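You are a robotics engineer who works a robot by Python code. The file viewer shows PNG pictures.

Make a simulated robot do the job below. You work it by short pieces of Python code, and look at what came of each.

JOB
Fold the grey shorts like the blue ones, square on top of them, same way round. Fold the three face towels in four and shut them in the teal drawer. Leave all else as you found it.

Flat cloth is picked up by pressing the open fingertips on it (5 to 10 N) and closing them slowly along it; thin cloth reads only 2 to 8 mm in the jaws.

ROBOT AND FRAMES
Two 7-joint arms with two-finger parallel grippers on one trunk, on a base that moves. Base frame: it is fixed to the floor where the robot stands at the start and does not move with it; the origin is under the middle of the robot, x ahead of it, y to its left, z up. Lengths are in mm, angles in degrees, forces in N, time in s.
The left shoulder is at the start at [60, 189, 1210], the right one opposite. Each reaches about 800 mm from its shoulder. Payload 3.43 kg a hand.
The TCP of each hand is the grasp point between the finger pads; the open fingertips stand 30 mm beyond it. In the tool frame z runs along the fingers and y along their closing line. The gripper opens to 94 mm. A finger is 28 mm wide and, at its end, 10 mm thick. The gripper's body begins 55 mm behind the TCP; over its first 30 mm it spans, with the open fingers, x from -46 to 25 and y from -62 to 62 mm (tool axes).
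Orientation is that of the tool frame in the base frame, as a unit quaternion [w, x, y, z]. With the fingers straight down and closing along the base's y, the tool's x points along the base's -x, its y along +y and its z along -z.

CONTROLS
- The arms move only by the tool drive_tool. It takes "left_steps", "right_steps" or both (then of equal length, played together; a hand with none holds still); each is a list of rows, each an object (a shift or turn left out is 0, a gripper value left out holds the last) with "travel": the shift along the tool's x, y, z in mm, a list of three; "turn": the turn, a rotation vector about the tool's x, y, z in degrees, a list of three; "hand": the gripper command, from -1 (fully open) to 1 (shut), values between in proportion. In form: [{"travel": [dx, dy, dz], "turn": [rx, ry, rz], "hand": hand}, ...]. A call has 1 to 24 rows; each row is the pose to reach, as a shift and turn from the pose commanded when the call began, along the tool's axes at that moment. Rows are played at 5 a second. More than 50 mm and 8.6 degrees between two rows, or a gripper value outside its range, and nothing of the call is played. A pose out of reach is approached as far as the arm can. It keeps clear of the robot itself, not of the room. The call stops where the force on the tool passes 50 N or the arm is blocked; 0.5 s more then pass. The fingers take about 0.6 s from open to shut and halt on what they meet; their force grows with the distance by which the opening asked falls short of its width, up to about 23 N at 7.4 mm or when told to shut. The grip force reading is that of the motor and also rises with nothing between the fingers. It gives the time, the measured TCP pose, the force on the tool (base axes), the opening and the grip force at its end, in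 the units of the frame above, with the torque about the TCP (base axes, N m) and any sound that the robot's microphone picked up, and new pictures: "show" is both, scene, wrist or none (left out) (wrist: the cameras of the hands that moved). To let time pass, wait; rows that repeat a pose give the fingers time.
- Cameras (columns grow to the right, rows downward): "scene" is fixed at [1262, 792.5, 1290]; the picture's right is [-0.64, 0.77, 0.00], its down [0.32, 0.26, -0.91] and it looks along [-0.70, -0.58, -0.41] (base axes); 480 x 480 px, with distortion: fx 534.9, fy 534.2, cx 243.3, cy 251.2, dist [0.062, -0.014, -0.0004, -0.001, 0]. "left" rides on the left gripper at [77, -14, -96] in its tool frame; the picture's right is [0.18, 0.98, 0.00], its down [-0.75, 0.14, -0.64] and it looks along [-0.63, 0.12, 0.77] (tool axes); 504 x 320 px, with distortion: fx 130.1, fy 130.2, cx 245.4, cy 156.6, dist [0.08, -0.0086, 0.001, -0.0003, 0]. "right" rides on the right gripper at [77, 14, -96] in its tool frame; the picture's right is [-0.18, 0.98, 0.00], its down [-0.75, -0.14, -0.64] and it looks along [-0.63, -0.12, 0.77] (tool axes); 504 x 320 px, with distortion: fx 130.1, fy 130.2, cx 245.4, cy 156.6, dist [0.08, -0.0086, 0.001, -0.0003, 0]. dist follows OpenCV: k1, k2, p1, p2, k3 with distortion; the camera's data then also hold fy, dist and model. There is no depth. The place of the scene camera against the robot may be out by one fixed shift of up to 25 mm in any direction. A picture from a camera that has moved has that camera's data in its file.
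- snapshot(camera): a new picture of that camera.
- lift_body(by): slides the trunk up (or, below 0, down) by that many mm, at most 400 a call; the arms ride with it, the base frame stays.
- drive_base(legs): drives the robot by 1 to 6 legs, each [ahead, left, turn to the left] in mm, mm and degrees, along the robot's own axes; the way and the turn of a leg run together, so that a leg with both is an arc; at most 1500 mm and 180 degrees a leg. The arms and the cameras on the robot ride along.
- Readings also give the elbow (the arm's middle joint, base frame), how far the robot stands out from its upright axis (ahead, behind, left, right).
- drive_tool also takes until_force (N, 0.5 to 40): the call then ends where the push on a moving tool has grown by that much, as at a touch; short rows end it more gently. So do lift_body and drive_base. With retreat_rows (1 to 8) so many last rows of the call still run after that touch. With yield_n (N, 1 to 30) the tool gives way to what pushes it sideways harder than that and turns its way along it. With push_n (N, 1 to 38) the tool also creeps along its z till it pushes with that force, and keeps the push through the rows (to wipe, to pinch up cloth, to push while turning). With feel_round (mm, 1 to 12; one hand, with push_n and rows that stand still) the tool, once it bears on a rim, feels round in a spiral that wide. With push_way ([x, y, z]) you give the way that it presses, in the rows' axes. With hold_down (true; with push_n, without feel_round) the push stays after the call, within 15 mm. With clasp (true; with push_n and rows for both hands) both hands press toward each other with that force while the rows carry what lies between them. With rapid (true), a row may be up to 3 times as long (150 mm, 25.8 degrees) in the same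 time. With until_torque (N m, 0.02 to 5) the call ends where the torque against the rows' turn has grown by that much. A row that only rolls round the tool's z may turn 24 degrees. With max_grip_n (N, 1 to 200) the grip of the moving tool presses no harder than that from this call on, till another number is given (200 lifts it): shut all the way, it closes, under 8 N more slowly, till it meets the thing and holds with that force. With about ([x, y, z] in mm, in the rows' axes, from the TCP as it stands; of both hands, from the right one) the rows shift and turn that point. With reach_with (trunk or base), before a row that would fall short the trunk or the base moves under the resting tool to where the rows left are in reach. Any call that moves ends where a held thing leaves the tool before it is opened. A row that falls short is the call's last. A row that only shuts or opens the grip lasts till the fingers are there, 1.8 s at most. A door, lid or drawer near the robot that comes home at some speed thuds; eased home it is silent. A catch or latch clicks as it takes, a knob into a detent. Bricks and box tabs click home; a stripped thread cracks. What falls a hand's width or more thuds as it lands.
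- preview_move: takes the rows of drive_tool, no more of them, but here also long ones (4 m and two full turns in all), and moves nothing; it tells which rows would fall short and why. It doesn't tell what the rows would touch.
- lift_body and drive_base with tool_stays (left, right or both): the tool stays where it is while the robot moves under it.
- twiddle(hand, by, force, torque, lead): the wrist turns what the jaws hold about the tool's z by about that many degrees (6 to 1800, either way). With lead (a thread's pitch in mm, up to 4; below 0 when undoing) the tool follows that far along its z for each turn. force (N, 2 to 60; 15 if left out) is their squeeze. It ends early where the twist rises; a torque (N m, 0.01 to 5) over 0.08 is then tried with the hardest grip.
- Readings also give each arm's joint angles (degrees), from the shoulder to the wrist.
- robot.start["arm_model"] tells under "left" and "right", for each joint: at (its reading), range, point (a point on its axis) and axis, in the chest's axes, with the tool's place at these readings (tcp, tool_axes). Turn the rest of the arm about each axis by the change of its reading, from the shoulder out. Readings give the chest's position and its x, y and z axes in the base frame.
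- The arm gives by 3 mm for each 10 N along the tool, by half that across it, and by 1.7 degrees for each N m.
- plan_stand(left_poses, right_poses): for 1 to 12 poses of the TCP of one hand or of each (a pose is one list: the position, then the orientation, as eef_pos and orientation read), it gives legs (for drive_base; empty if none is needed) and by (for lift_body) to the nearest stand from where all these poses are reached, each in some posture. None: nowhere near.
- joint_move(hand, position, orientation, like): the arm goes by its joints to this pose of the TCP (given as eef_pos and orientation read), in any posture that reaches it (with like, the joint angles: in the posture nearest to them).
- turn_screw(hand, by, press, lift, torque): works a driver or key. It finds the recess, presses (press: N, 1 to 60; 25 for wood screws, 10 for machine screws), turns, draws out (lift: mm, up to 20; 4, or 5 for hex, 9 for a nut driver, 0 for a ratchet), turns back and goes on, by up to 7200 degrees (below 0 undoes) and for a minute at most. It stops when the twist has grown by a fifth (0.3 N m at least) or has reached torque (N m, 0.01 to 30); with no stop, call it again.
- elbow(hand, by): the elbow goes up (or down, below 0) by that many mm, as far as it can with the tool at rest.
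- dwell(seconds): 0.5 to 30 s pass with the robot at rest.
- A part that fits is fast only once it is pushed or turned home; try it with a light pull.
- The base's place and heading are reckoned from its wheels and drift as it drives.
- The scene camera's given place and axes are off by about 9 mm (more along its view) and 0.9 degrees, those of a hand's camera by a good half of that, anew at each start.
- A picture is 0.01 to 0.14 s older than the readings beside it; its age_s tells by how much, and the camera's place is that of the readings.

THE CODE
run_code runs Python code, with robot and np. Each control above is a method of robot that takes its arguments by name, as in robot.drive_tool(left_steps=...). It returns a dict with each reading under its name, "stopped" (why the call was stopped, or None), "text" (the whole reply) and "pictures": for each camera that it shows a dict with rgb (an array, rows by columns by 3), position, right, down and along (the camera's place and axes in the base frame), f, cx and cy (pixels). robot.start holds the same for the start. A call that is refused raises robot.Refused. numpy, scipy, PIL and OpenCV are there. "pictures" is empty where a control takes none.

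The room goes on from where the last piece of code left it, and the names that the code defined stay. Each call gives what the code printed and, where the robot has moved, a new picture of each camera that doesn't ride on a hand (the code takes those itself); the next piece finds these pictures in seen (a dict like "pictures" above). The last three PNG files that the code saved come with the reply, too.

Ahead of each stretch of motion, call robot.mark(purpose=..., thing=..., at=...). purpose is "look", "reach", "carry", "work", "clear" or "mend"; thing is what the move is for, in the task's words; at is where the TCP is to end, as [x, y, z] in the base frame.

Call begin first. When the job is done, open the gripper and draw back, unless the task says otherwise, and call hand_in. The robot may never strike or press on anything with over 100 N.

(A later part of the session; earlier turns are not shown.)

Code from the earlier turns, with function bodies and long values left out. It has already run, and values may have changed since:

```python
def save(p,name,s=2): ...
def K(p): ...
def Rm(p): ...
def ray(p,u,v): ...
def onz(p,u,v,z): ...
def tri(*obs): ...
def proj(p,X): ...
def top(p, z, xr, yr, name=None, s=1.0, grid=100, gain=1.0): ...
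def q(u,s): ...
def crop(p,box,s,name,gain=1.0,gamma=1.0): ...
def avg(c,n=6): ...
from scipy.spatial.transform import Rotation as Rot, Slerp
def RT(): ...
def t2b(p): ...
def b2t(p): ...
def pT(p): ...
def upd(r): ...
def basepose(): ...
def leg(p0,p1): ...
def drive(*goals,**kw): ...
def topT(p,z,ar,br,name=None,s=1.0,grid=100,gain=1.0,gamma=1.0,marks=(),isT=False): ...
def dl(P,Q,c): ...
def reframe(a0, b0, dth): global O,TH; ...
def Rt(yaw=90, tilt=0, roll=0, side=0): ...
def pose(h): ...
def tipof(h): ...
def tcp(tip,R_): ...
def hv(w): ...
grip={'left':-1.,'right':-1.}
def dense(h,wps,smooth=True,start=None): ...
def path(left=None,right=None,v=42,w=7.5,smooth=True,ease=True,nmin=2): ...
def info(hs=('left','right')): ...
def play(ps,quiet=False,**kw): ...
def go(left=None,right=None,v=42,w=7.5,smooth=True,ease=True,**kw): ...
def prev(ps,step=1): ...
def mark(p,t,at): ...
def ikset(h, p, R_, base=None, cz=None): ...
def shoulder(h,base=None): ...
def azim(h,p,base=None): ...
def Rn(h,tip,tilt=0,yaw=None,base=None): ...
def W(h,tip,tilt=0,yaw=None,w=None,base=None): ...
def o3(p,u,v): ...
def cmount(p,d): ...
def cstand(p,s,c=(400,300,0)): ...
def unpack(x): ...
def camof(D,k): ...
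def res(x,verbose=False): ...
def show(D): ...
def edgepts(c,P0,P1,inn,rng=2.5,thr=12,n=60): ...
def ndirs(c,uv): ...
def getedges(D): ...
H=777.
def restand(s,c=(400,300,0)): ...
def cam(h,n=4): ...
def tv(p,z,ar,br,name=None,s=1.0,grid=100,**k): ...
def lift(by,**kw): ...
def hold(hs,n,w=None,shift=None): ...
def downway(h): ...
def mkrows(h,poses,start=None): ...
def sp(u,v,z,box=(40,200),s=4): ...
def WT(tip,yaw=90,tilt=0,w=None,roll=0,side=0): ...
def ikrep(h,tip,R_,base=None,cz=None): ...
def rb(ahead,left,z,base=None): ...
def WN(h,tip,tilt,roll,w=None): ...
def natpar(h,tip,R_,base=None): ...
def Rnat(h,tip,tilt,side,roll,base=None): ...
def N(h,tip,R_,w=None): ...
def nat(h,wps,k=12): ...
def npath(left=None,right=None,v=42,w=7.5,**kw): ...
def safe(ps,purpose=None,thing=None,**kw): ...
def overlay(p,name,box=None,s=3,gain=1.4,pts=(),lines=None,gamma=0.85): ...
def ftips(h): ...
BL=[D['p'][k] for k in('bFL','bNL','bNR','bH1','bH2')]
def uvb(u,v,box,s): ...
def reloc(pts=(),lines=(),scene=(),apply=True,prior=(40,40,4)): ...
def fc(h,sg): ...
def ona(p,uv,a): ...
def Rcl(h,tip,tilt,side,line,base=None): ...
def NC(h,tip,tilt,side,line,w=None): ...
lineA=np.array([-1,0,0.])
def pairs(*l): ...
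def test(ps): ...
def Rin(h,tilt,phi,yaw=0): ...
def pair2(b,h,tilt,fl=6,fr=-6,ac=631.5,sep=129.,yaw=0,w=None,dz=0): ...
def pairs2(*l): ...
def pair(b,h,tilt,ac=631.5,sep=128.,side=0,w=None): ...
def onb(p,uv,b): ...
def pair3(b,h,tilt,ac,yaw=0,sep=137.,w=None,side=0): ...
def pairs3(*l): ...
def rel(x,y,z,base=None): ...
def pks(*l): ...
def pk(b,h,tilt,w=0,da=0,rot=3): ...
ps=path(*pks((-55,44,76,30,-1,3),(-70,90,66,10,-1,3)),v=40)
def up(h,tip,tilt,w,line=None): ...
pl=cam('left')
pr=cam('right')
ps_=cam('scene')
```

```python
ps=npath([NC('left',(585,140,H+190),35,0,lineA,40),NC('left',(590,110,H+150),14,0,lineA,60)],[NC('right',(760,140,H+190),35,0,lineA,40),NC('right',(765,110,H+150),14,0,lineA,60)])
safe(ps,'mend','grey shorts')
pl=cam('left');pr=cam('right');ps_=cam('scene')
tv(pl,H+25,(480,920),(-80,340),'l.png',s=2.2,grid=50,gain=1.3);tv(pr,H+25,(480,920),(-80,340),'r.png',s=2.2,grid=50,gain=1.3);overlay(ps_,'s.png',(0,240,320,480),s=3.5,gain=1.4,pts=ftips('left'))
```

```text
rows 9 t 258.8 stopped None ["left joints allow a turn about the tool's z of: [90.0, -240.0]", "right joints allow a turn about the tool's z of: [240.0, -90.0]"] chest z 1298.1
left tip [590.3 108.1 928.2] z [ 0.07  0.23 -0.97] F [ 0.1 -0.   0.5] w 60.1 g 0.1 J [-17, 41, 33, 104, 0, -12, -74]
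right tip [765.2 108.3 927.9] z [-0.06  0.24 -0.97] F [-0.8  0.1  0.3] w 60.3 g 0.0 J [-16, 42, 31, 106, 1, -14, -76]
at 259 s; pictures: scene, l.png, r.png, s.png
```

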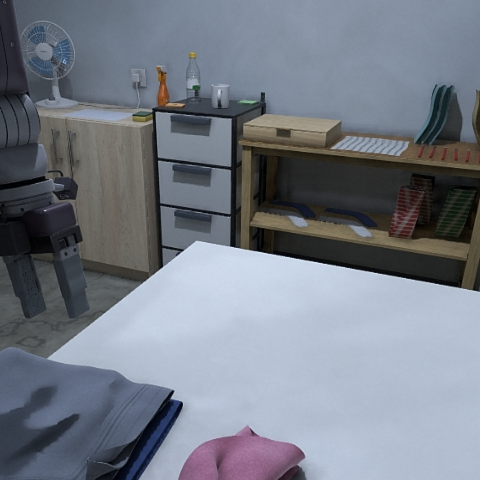

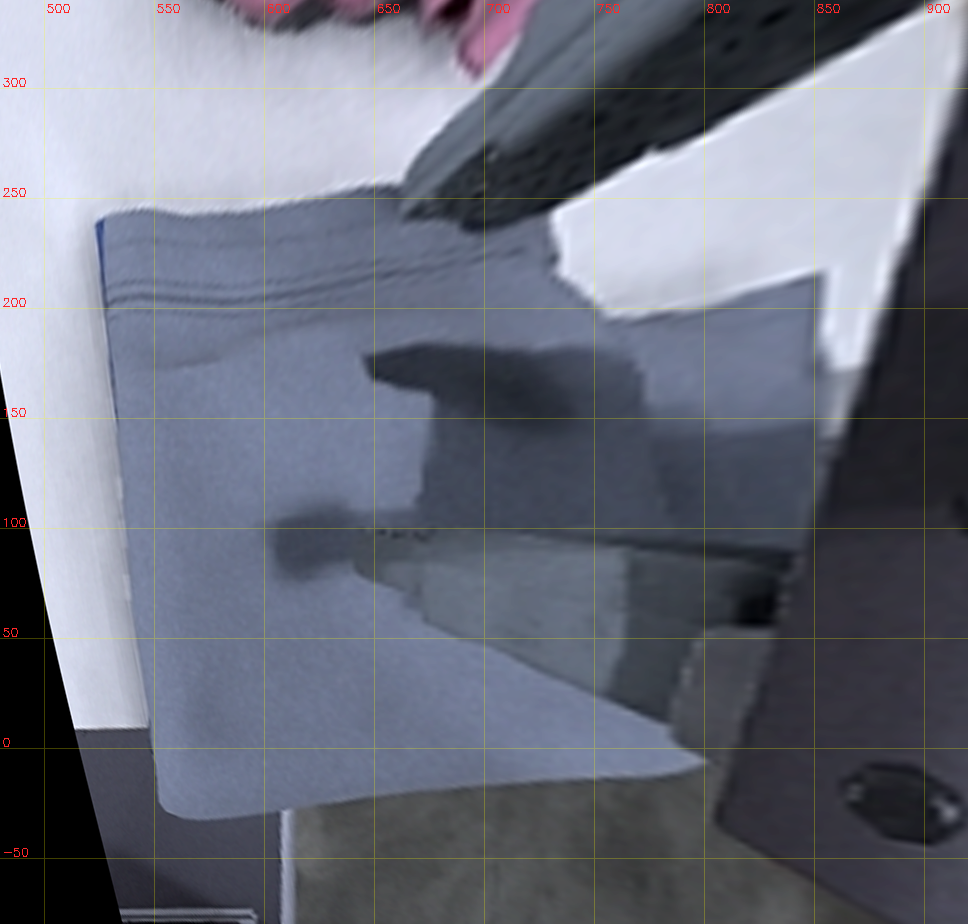

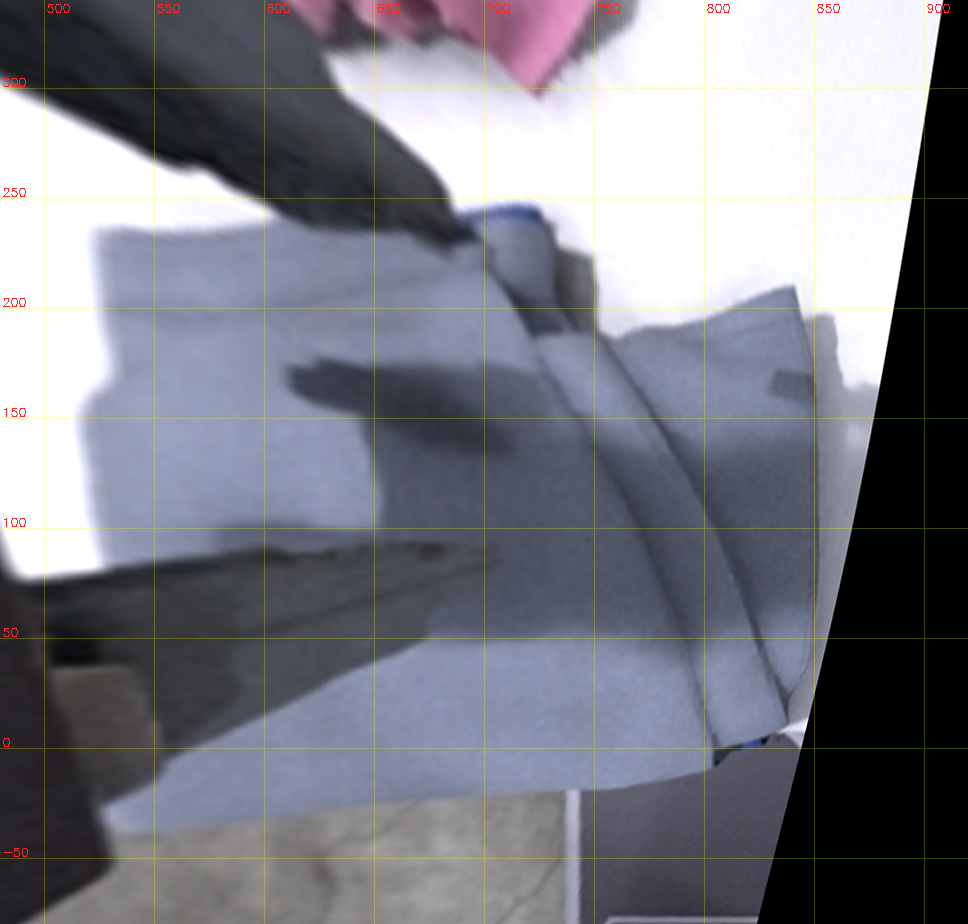

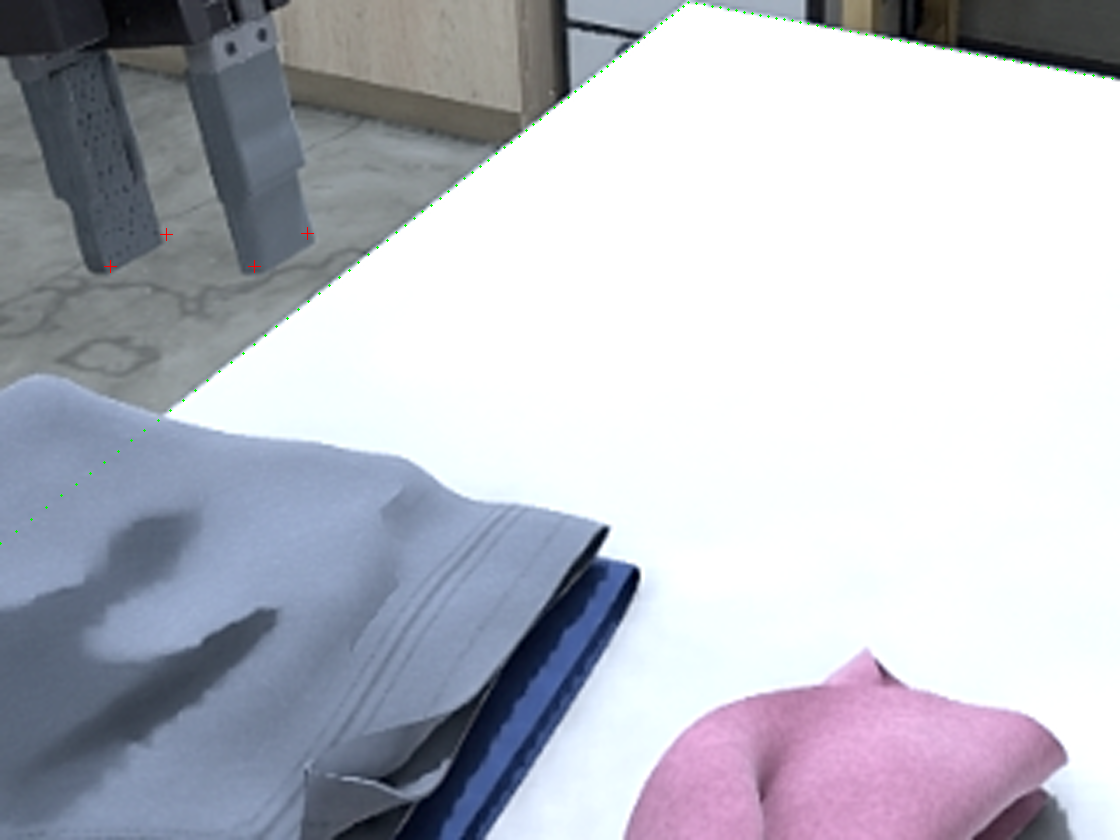

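```python
ps=npath([NC('left',(582,100,H+70),2,0,lineA,60),NC('left',(582,100,H+40),1,0,lineA,60)],[NC('right',(728,92,H+66),2,0,lineA,60),NC('right',(728,92,H+35),1,0,lineA,60)],v=35)
safe(ps,'mend','grey shorts')
r=play(hold(('left','right'),5),push_n=5)
ps_=cam('scene');overlay(ps_,'s.png',(0,240,320,480),s=3.5,gain=1.4,pts=list(BL))
```

```text
rows 5 t 260.6 stopped None ["left joints allow a turn about the tool's z of: [260.0, -360.0]", "right joints allow a turn about the tool's z of: [360.0, -260.0]"] chest z 1294.2
left tip [581.8 100.9 816.8] z [ 0.01  0.02 -1.  ] F [-0.   0.2  0.6] w 60.1 g 0.0 J [-16, 62, 33, 80, 1, 4, -75]
right tip [728.2  91.5 811.8] z [-0.01  0.02 -1.  ] F [-0.8  0.  -0.4] w 60.3 g 0.0 J [-22, 68, 24, 85, 2, 2, -70]
rows 5 t 261.9 stopped None ["left joints allow a turn about the tool's z of: [260.0, -360.0]", "right joints allow a turn about the tool's z of: [360.0, -260.0]"] chest z 1294.3
left tip [582.2 100.8 811.8] z [ 0.01  0.02 -1.  ] F [0.1 0.4 1. ] w 60.1 g 0.0 J [-16, 63, 33, 79, 1, 4, -75]
right tip [728.5  91.8 806.6] z [-0.01  0.02 -1.  ] F [-0.8  0.9  3.3] w 60.3 g 0.1 J [-22, 69, 24, 84, 3, 2, -72]
at 262 s; pictures: scene, s.png
```

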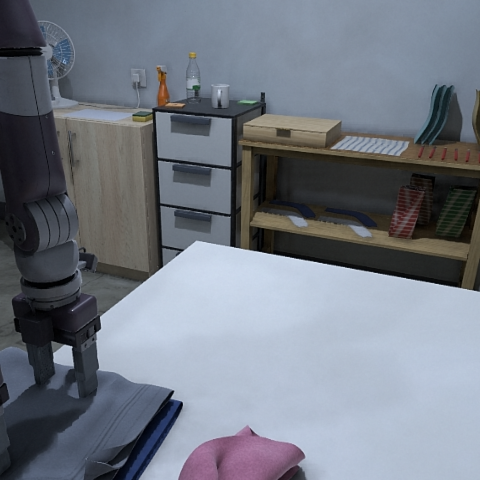

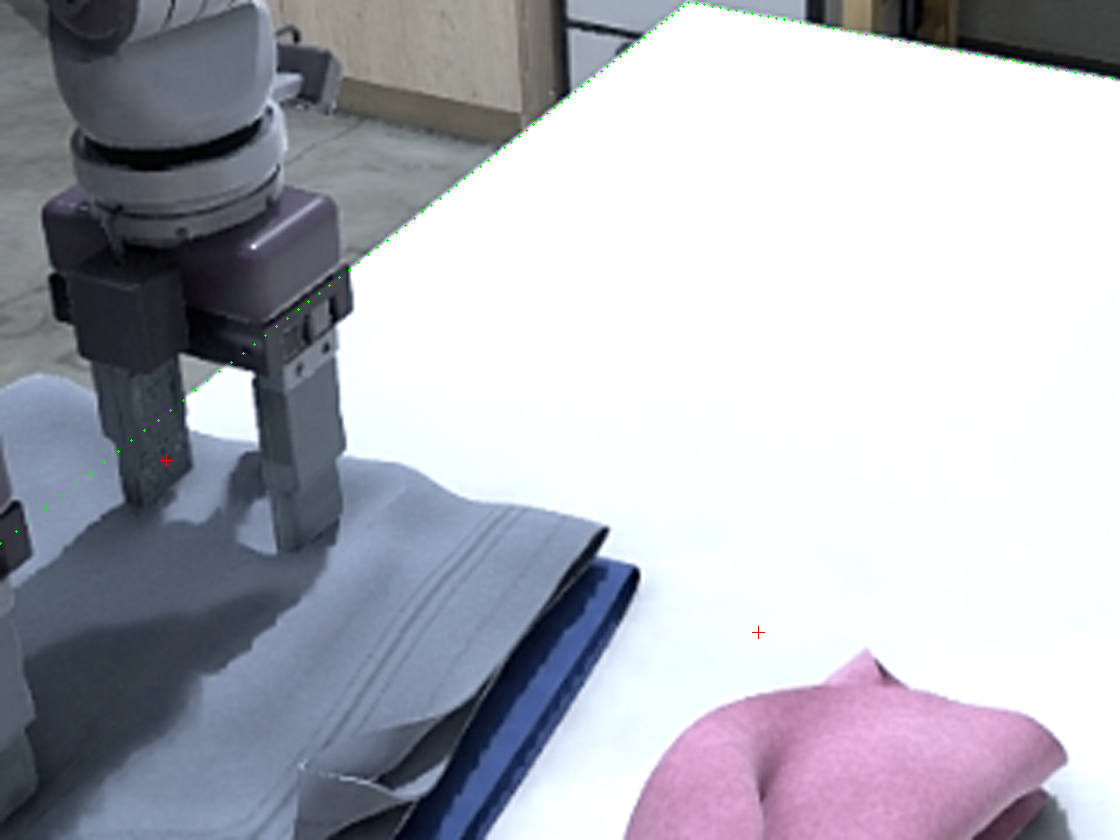

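```python
def rigid(hs,c,shift,rot,n,still=0):
    ps={}
    for h in hs:
        p,R_=pose(h); ps[h]=[(p,R_,grip[h])]*still
        for i in range(n):
            f=(1-np.cos(np.pi*(i+1)/n))/2; Rz=Rot.from_euler('z',rot*f,degrees=True); c3=np.array([c[0],c[1],0.])
            ps[h].append((Rz.apply(p-c3)+c3+f*np.array([shift[0],shift[1],0]),Rz*R_,grip[h]))
    return ps
mark('mend','grey shorts',(737,135,H+58))
r=play(rigid(('left','right'),(582,101),(8,52),-3.5,9,still=4),push_n=5)
pl=cam('left');pr=cam('right');ps_=cam('scene')
tv(pl,H+25,(480,920),(-80,340),'l.png',s=2.2,grid=50,gain=1.3);tv(pr,H+25,(480,920),(-80,340),'r.png',s=2.2,grid=50,gain=1.3);overlay(ps_,'s.png',(0,240,320,480),s=3.5,gain=1.4,pts=list(BL))
```

```text
rows 13 t 264.9 stopped None ["left joints allow a turn about the tool's z of: [90.0, -250.0]", "right joints allow a turn about the tool's z of: [240.0, -100.0]"] chest z 1294.2
left tip [589.6 151.5 807.9] z [ 0.    0.02 -1.  ] F [-0.4 -2.7  4.7] w 59.9 g 0.1 J [-15, 70, 26, 69, 0, 14, -78]
right tip [734.9 133.2 805.7] z [-0.01  0.01 -1.  ] F [-1.5 -3.4  3.9] w 60.2 g 0.0 J [-18, 73, 19, 77, 1, 10, -70]
at 265 s; pictures: scene, l.png, r.png, s.png
```

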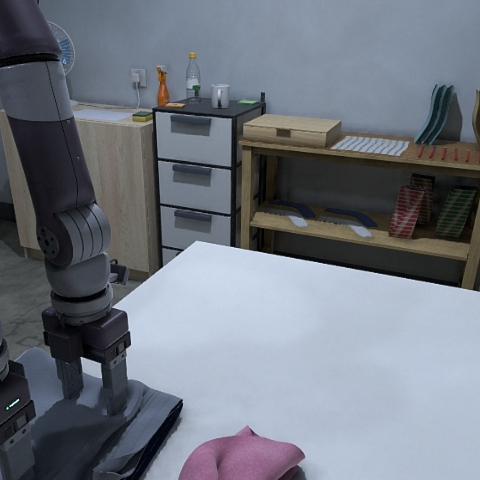

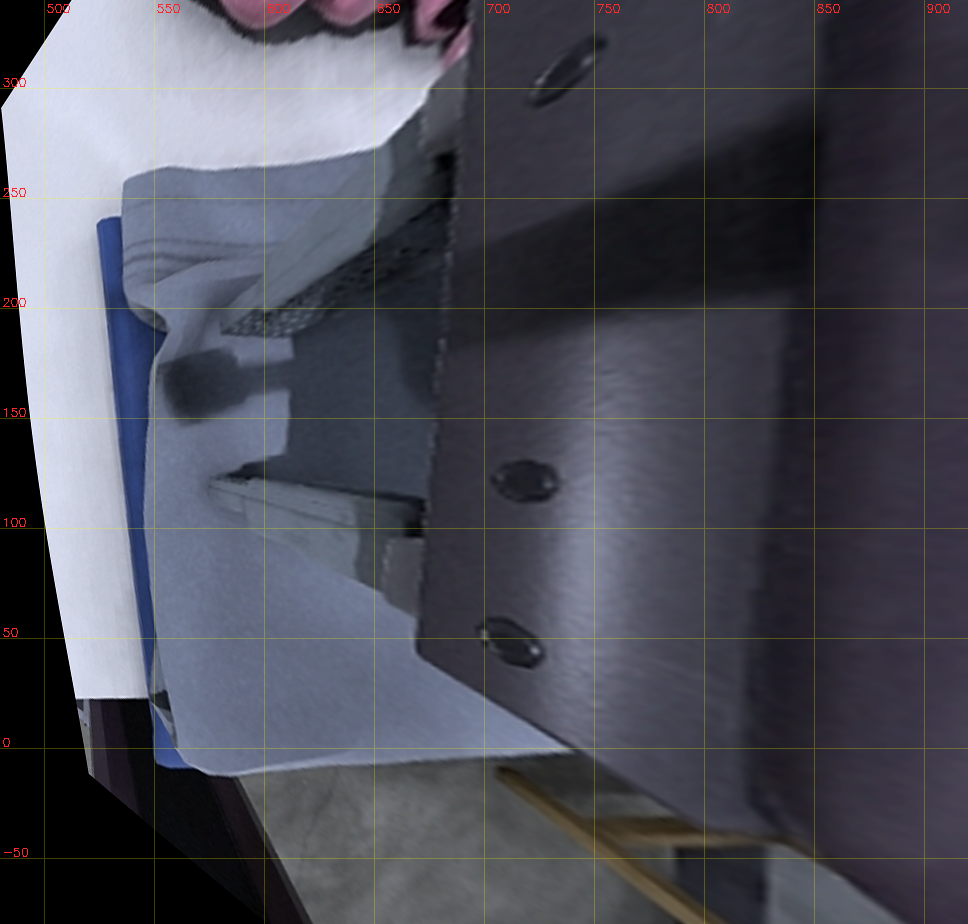

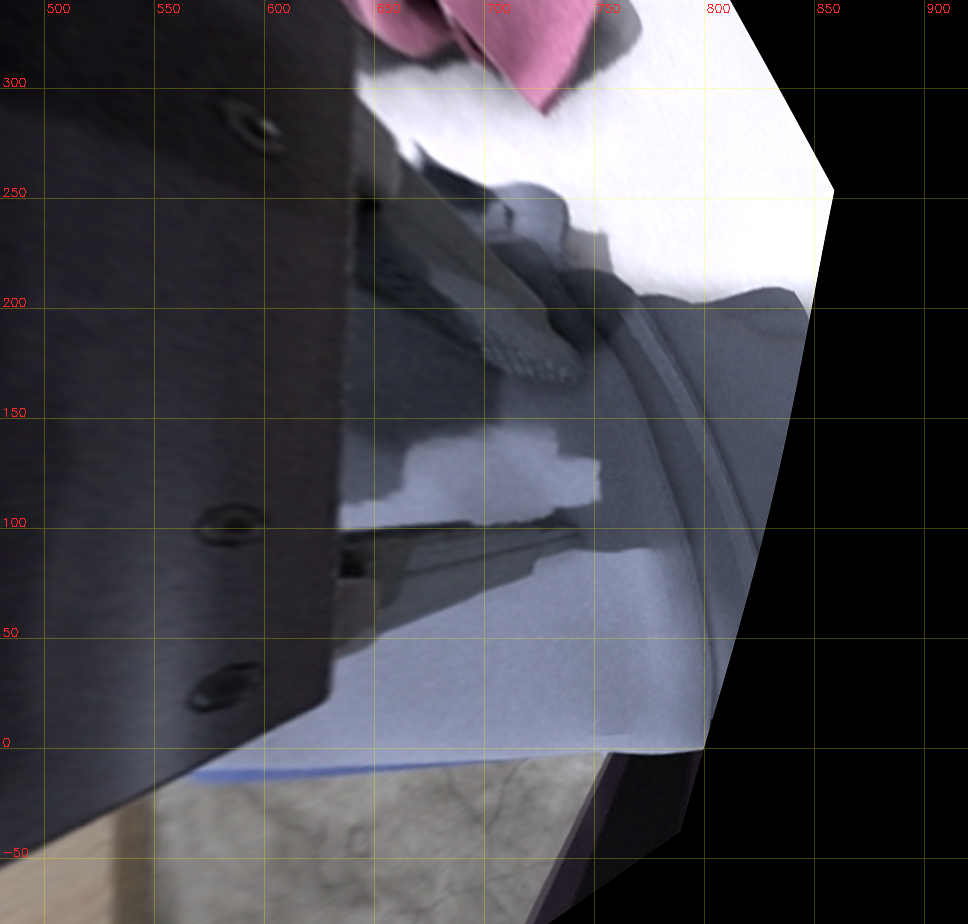

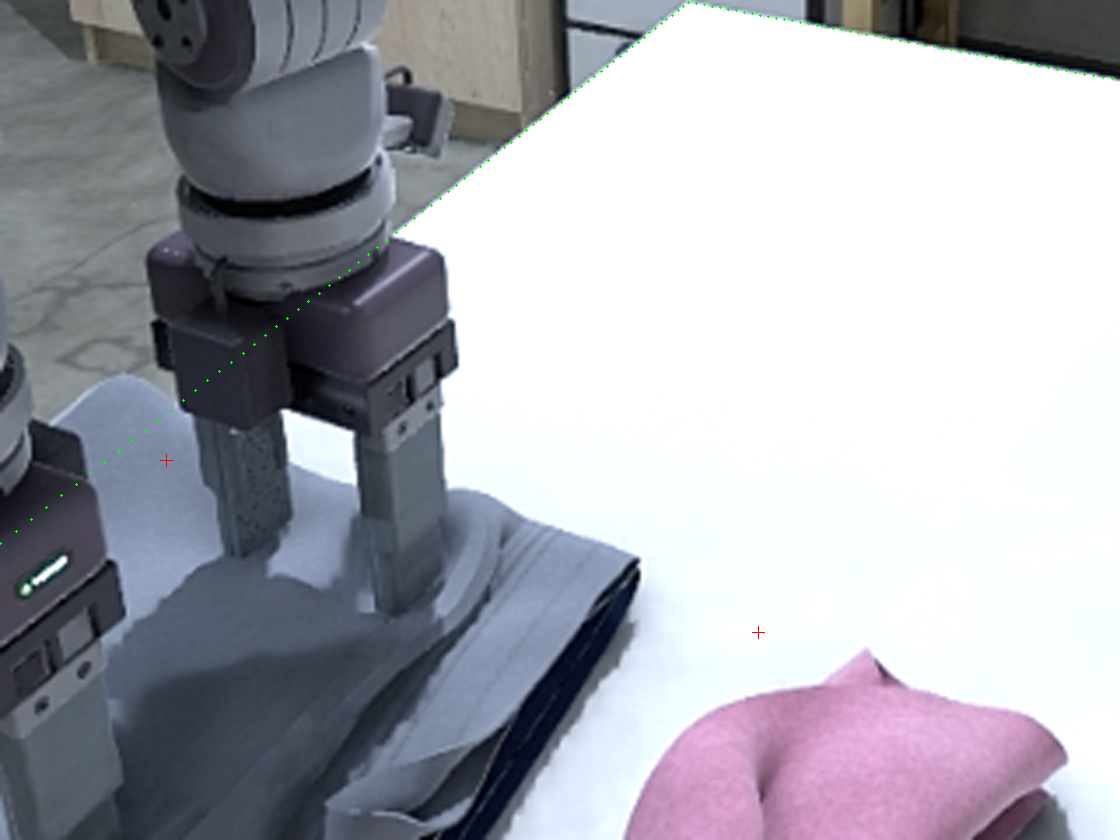

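```python
mark('mend','grey shorts',(728,95,H+58))
r=play(rigid(('left','right'),(590,152),(-8,-49),3.5,9,still=0),push_n=4.5)
ps_=cam('scene');pl=cam('left');pr=cam('right')
tv(pl,H+25,(480,920),(-80,340),'l.png',s=2.2,grid=50,gain=1.3);tv(pr,H+25,(480,920),(-80,340),'r.png',s=2.2,grid=50,gain=1.3);overlay(ps_,'s.png',(0,240,320,480),s=3.5,gain=1.4,pts=list(BL))
```

```text
rows 9 t 267.2 stopped None ["left joints allow a turn about the tool's z of: [260.0, -360.0]", "right joints allow a turn about the tool's z of: [360.0, -260.0]"] chest z 1294.1
left tip [582.5 105.9 806.5] z [ 0.01  0.02 -1.  ] F [0.1 3.3 4. ] w 60.0 g 0.1 J [-16, 64, 33, 77, 4, 4, -78]
right tip [727.6  96.5 805.6] z [-0.01  0.02 -1.  ] F [0.6 2.9 4.8] w 60.0 g 0.1 J [-21, 69, 24, 83, 2, 3, -71]
at 267 s; pictures: scene, l.png, r.png, s.png
```

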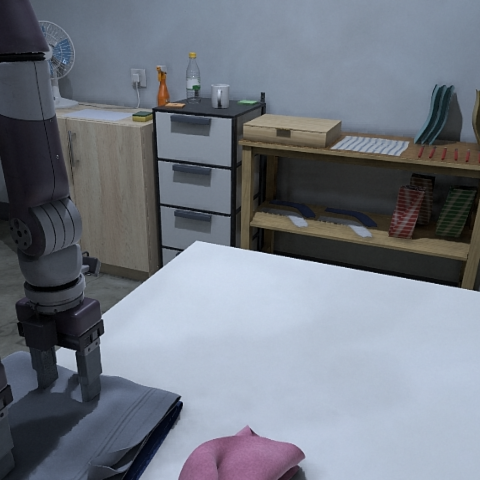

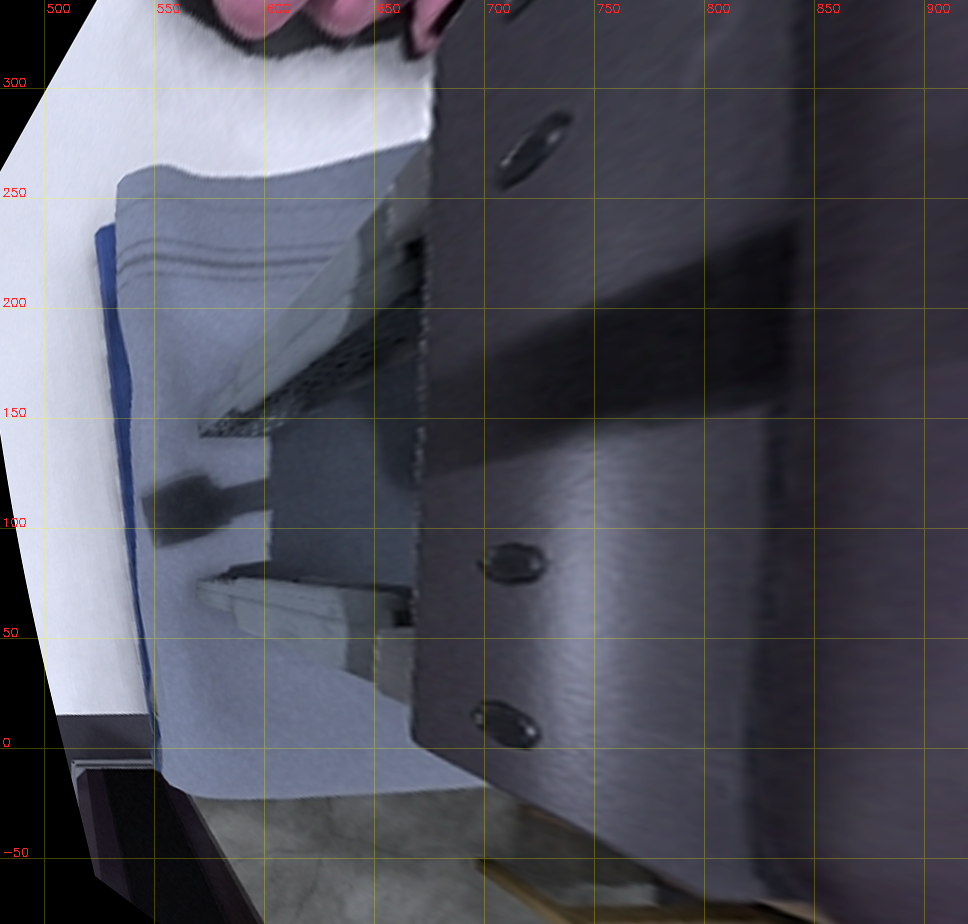

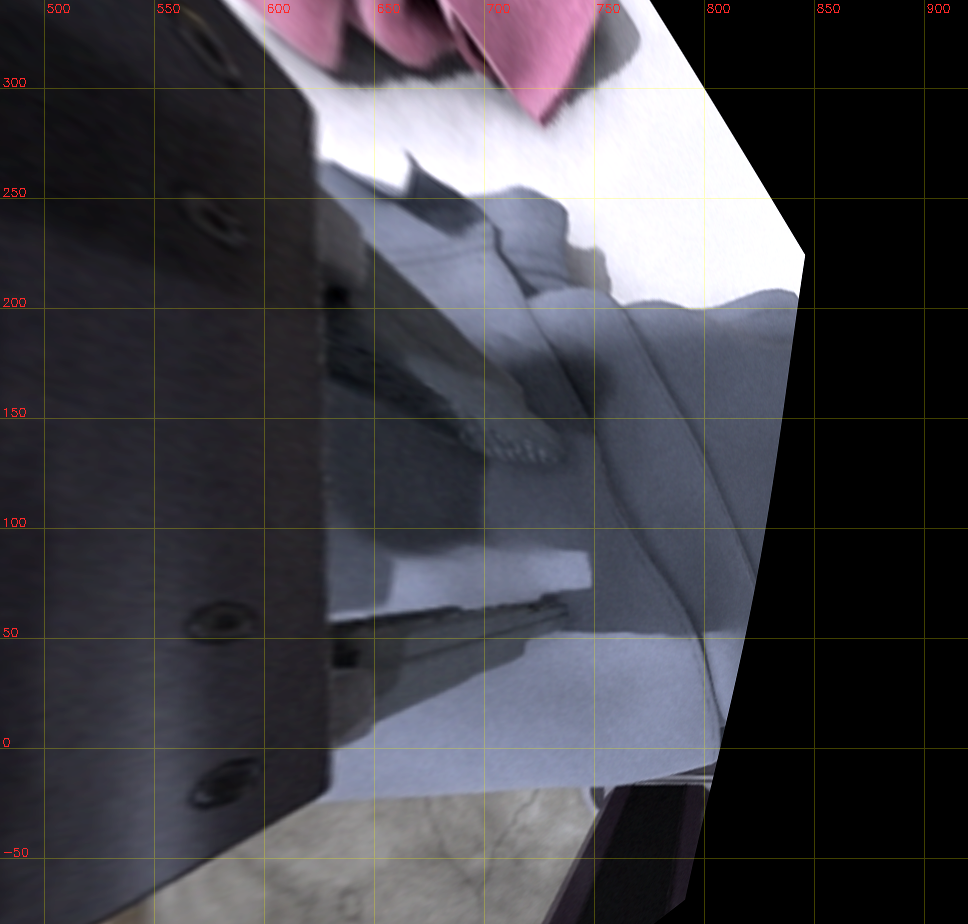

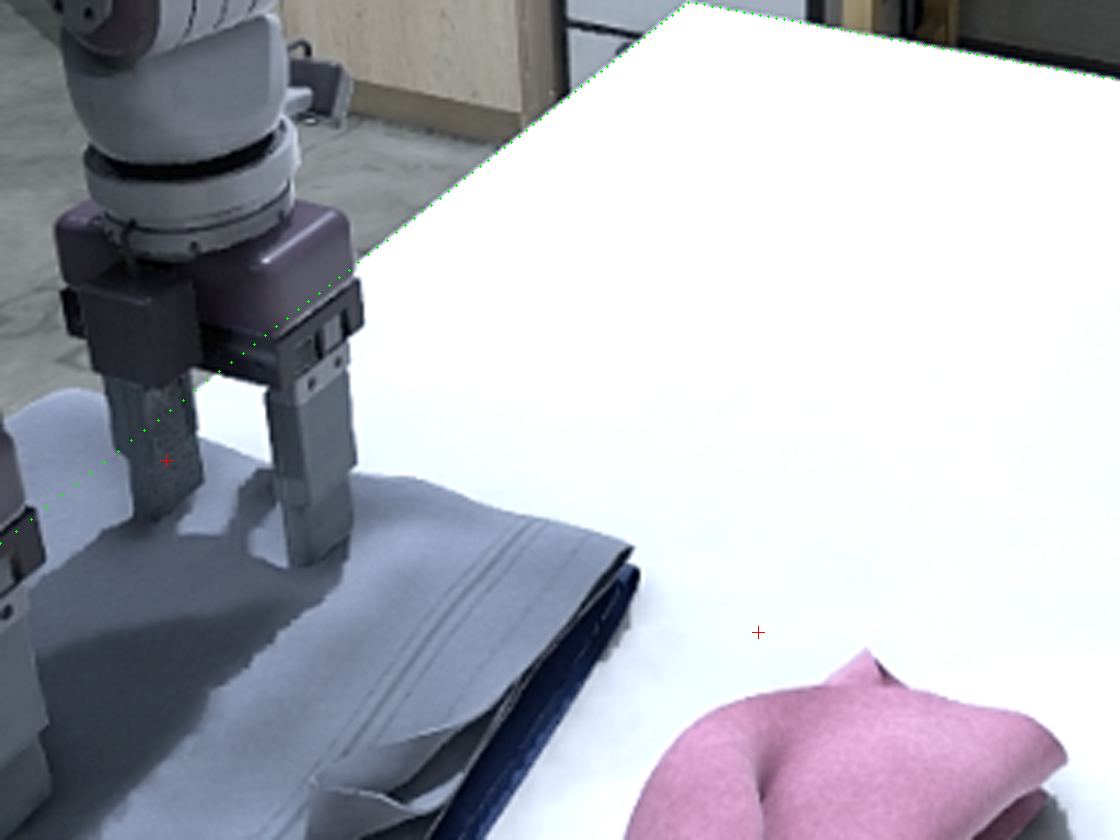

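```python
hd=basepose()[2]
ps=npath([NC('left',(582,108,H+75),3,0,lineA,64),NC('left',rel(435,95,H+125),40,0,lineA,94),N('left',rel(470,95,H+140),Rt(hd-4,88,90),94)],
         [NC('right',(730,99,H+75),3,0,lineA,64),NC('right',rel(435,-85,H+125),40,0,lineA,94),N('right',rel(470,-100,H+135),Rt(hd+8,88,-90),94)])
safe(ps,'mend','grey shorts')
mark('mend','grey shorts',(785,-110,H+135))
drive((686,-555,90.3))
pl=cam('left');pr=cam('right');ps_=cam('scene')
overlay(pl,'l.png',(100,0,400,220),s=3.4,gain=1.3);overlay(pr,'r.png',(100,0,400,220),s=3.4,gain=1.3);overlay(ps_,'s.png',(0,240,320,480),s=3.5,gain=1.4,pts=list(BL));info()
```

```text
rows 14 t 270.9 stopped None ["left joints allow a turn about the tool's z of: [80.0, -180.0]", "right joints allow a turn about the tool's z of: [260.0, -80.0]"] chest z 1289.6
left tip [571.8 161.8 915.7] z [ 0.06  1.   -0.04] F [-0.7  0.   0.5] w 92.4 g 0.1 J [-23, 68, 81, 42, 19, -98, -87]
right tip [765.8 164.4 910. ] z [-0.15  0.99 -0.04] F [-2.3 -1.5  0.8] w 92.9 g 0.0 J [-19, 69, 82, 38, 10, -97, -89]
legs [[-250.1  -13.    -0.3]] stopped None base [ 689.  -553.3   90.4]
left tip [583.4 -85.6 914.8] z [ 0.06  1.   -0.04] F [-0.2  0.1  0.3] w 92.4 g 0.1 J [-23, 67, 81, 42, 19, -97, -87]
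right tip [777.8 -82.4 908.7] z [-0.16  0.99 -0.04] F [-2.5 -1.7  0.8] w 92.9 g 0.0 J [-19, 69, 82, 38, 10, -97, -89]
at 273 s; pictures: scene, l.png, r.png, s.png
```

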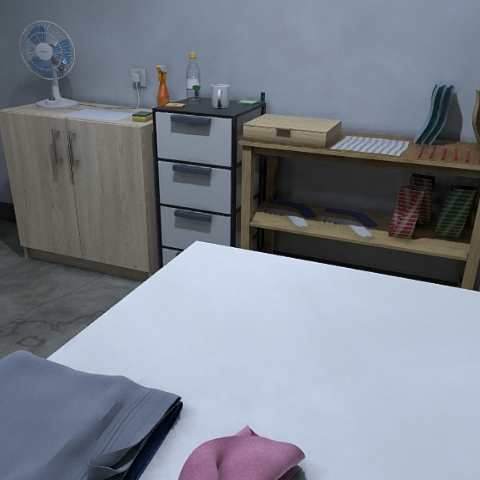

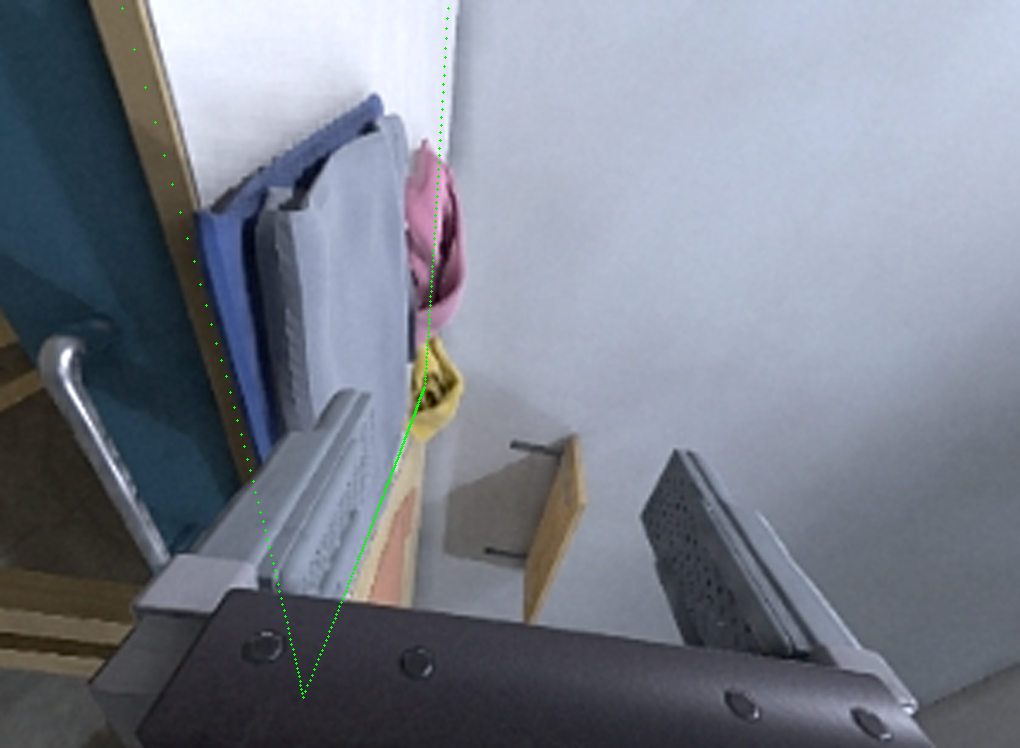

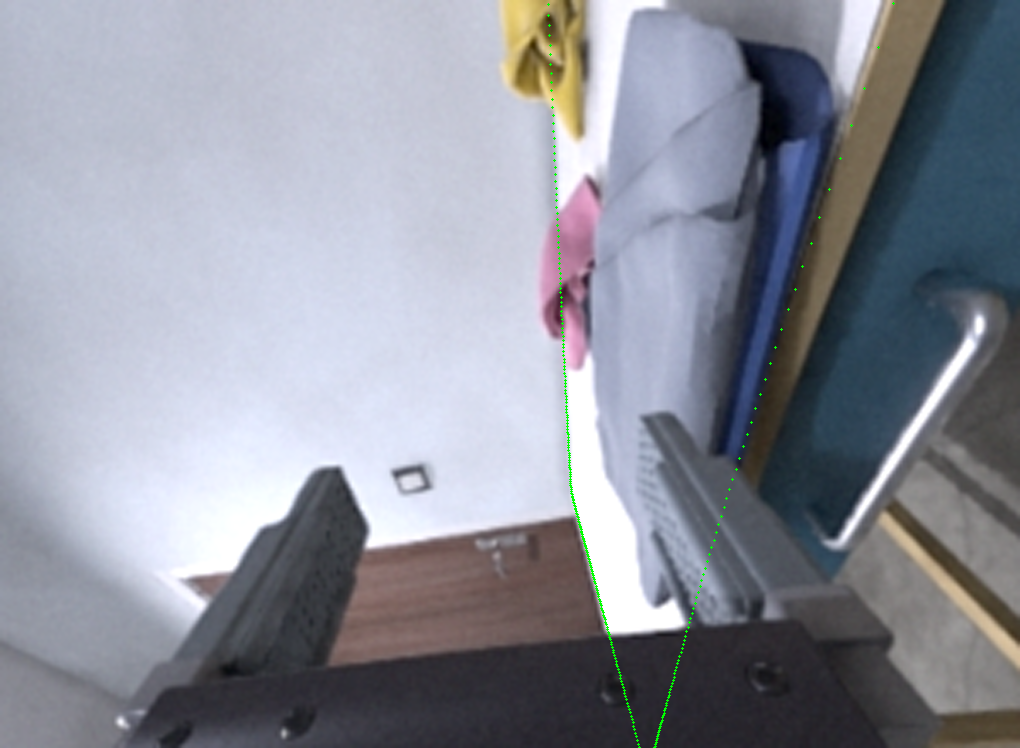

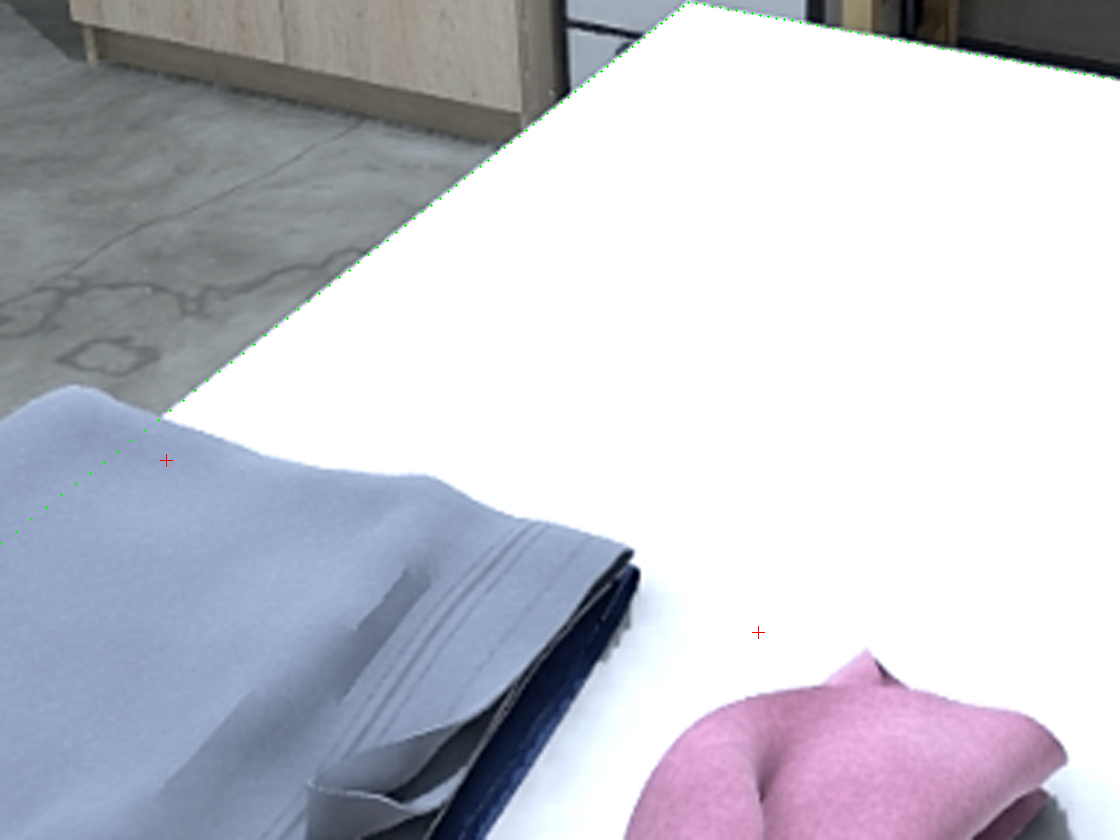

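```python
u=lambda x,y:(x/3.4+100,y/3.4)
# front face of blue fold (mid height) and the table's edge in both hand cameras
for nm,p,pts,ed in (('L',pl,[(203,215),(215,280),(240,380),(258,450)],[(196,205),(180,140),(150,20)]),('R',pr,[(832,110),(812,190),(775,320),(735,450)],[(838,120),(862,60),(885,10)])):
    print(nm,'blue',[onz(p,*u(*q),781).round(0) for q in pts]); print('  edge',[onz(p,*u(*q),777).round(0) for q in ed])
print('blue waist corner',tri((pl,*u(376,95)),(ps_,638/3.5,570/3.5+240)))
crop(pl,(135,15,245,145),8,'l.png',gain=1.5);crop(pr,(255,0,385,150),7,'r.png',gain=1.5)
```

```text
L blue [array([560.,   8., 781.]), array([582.,   5., 781.]), array([627.,   5., 781.]), array([670.,   7., 781.])]
  edge [array([558.,  12., 777.]), array([539.,  13., 777.]), array([511.,  14., 777.])]
R blue [array([829.,   5., 781.]), array([809.,   2., 781.]), array([765.,  -1., 781.]), array([695.,  -2., 781.])]
  edge [array([825.,   7., 777.]), array([839.,   5., 777.]), array([848.,   2., 777.])]
blue waist corner (array([528.9, 247.2, 788.8]), [5.8, 5.8])
at 273 s; pictures: l.png, r.png
```

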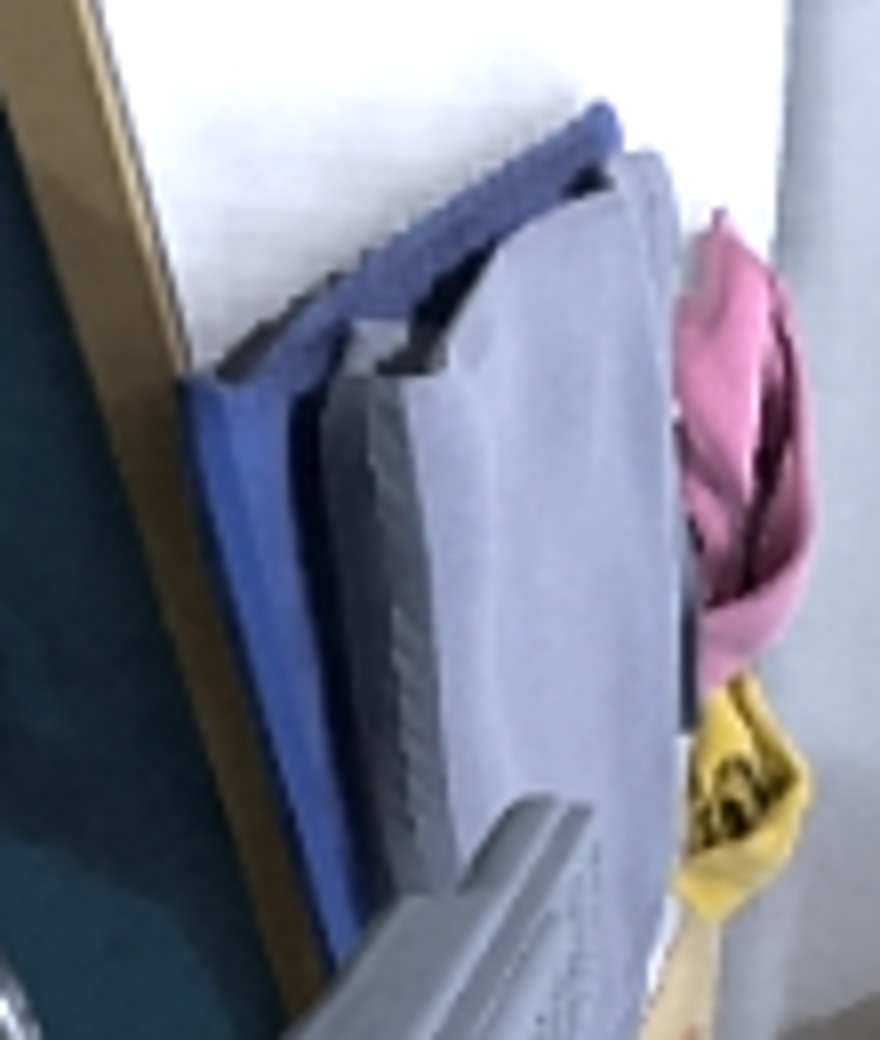

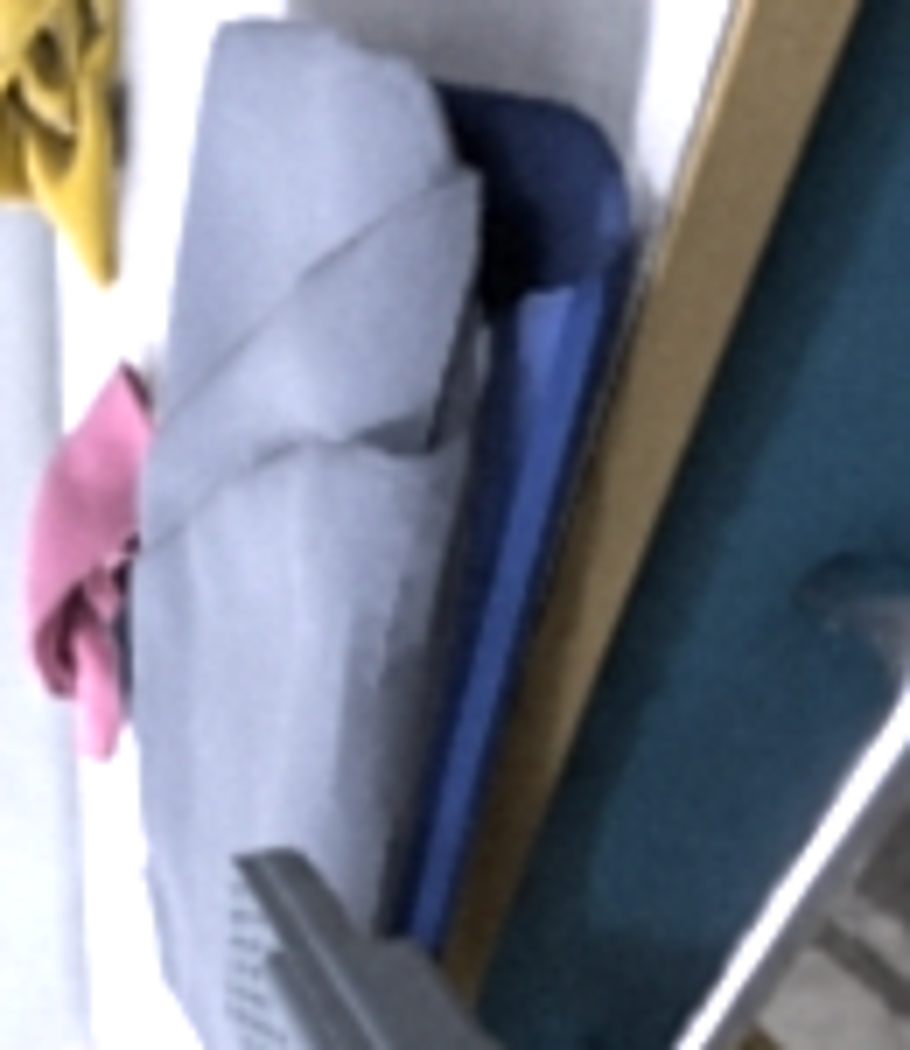

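```python
mark('mend','grey shorts',(775,-28,H+36))
lift(-97)
ps=path([WT((585,-45,H+36),90,83,80,90),WT((585,-4,H+36),90,80,80,90)],[WT((775,-45,H+30),90,83,80,-90),WT((775,-4,H+30),90,80,80,-90)],v=25)
safe(ps,until_force=5)
pl=cam('left');pr=cam('right')
overlay(pl,'l.png',(130,40,330,200),s=5,gain=1.3);overlay(pr,'r.png',(170,40,370,200),s=5,gain=1.3)
```

```text
lift -97 None chest z 1197.7
rows 5 t 278.4 stopped None ["left joints allow a turn about the tool's z of: [80.0, -260.0]", "right joints allow a turn about the tool's z of: [260.0, -80.0]"] chest z 1198.2
left tip [585.   -3.3 812.9] z [ 0.    0.99 -0.17] F [-0.4 -0.1  0.8] w 80.4 g 0.1 J [-19, 66, 70, 42, 19, -79, -91]
right tip [774.5  -4.1 806.4] z [ 0.    0.99 -0.17] F [-2.5 -1.8  1.2] w 79.9 g 0.1 J [-21, 68, 70, 39, 22, -78, -91]
at 278 s; pictures: scene, l.png, r.png
```

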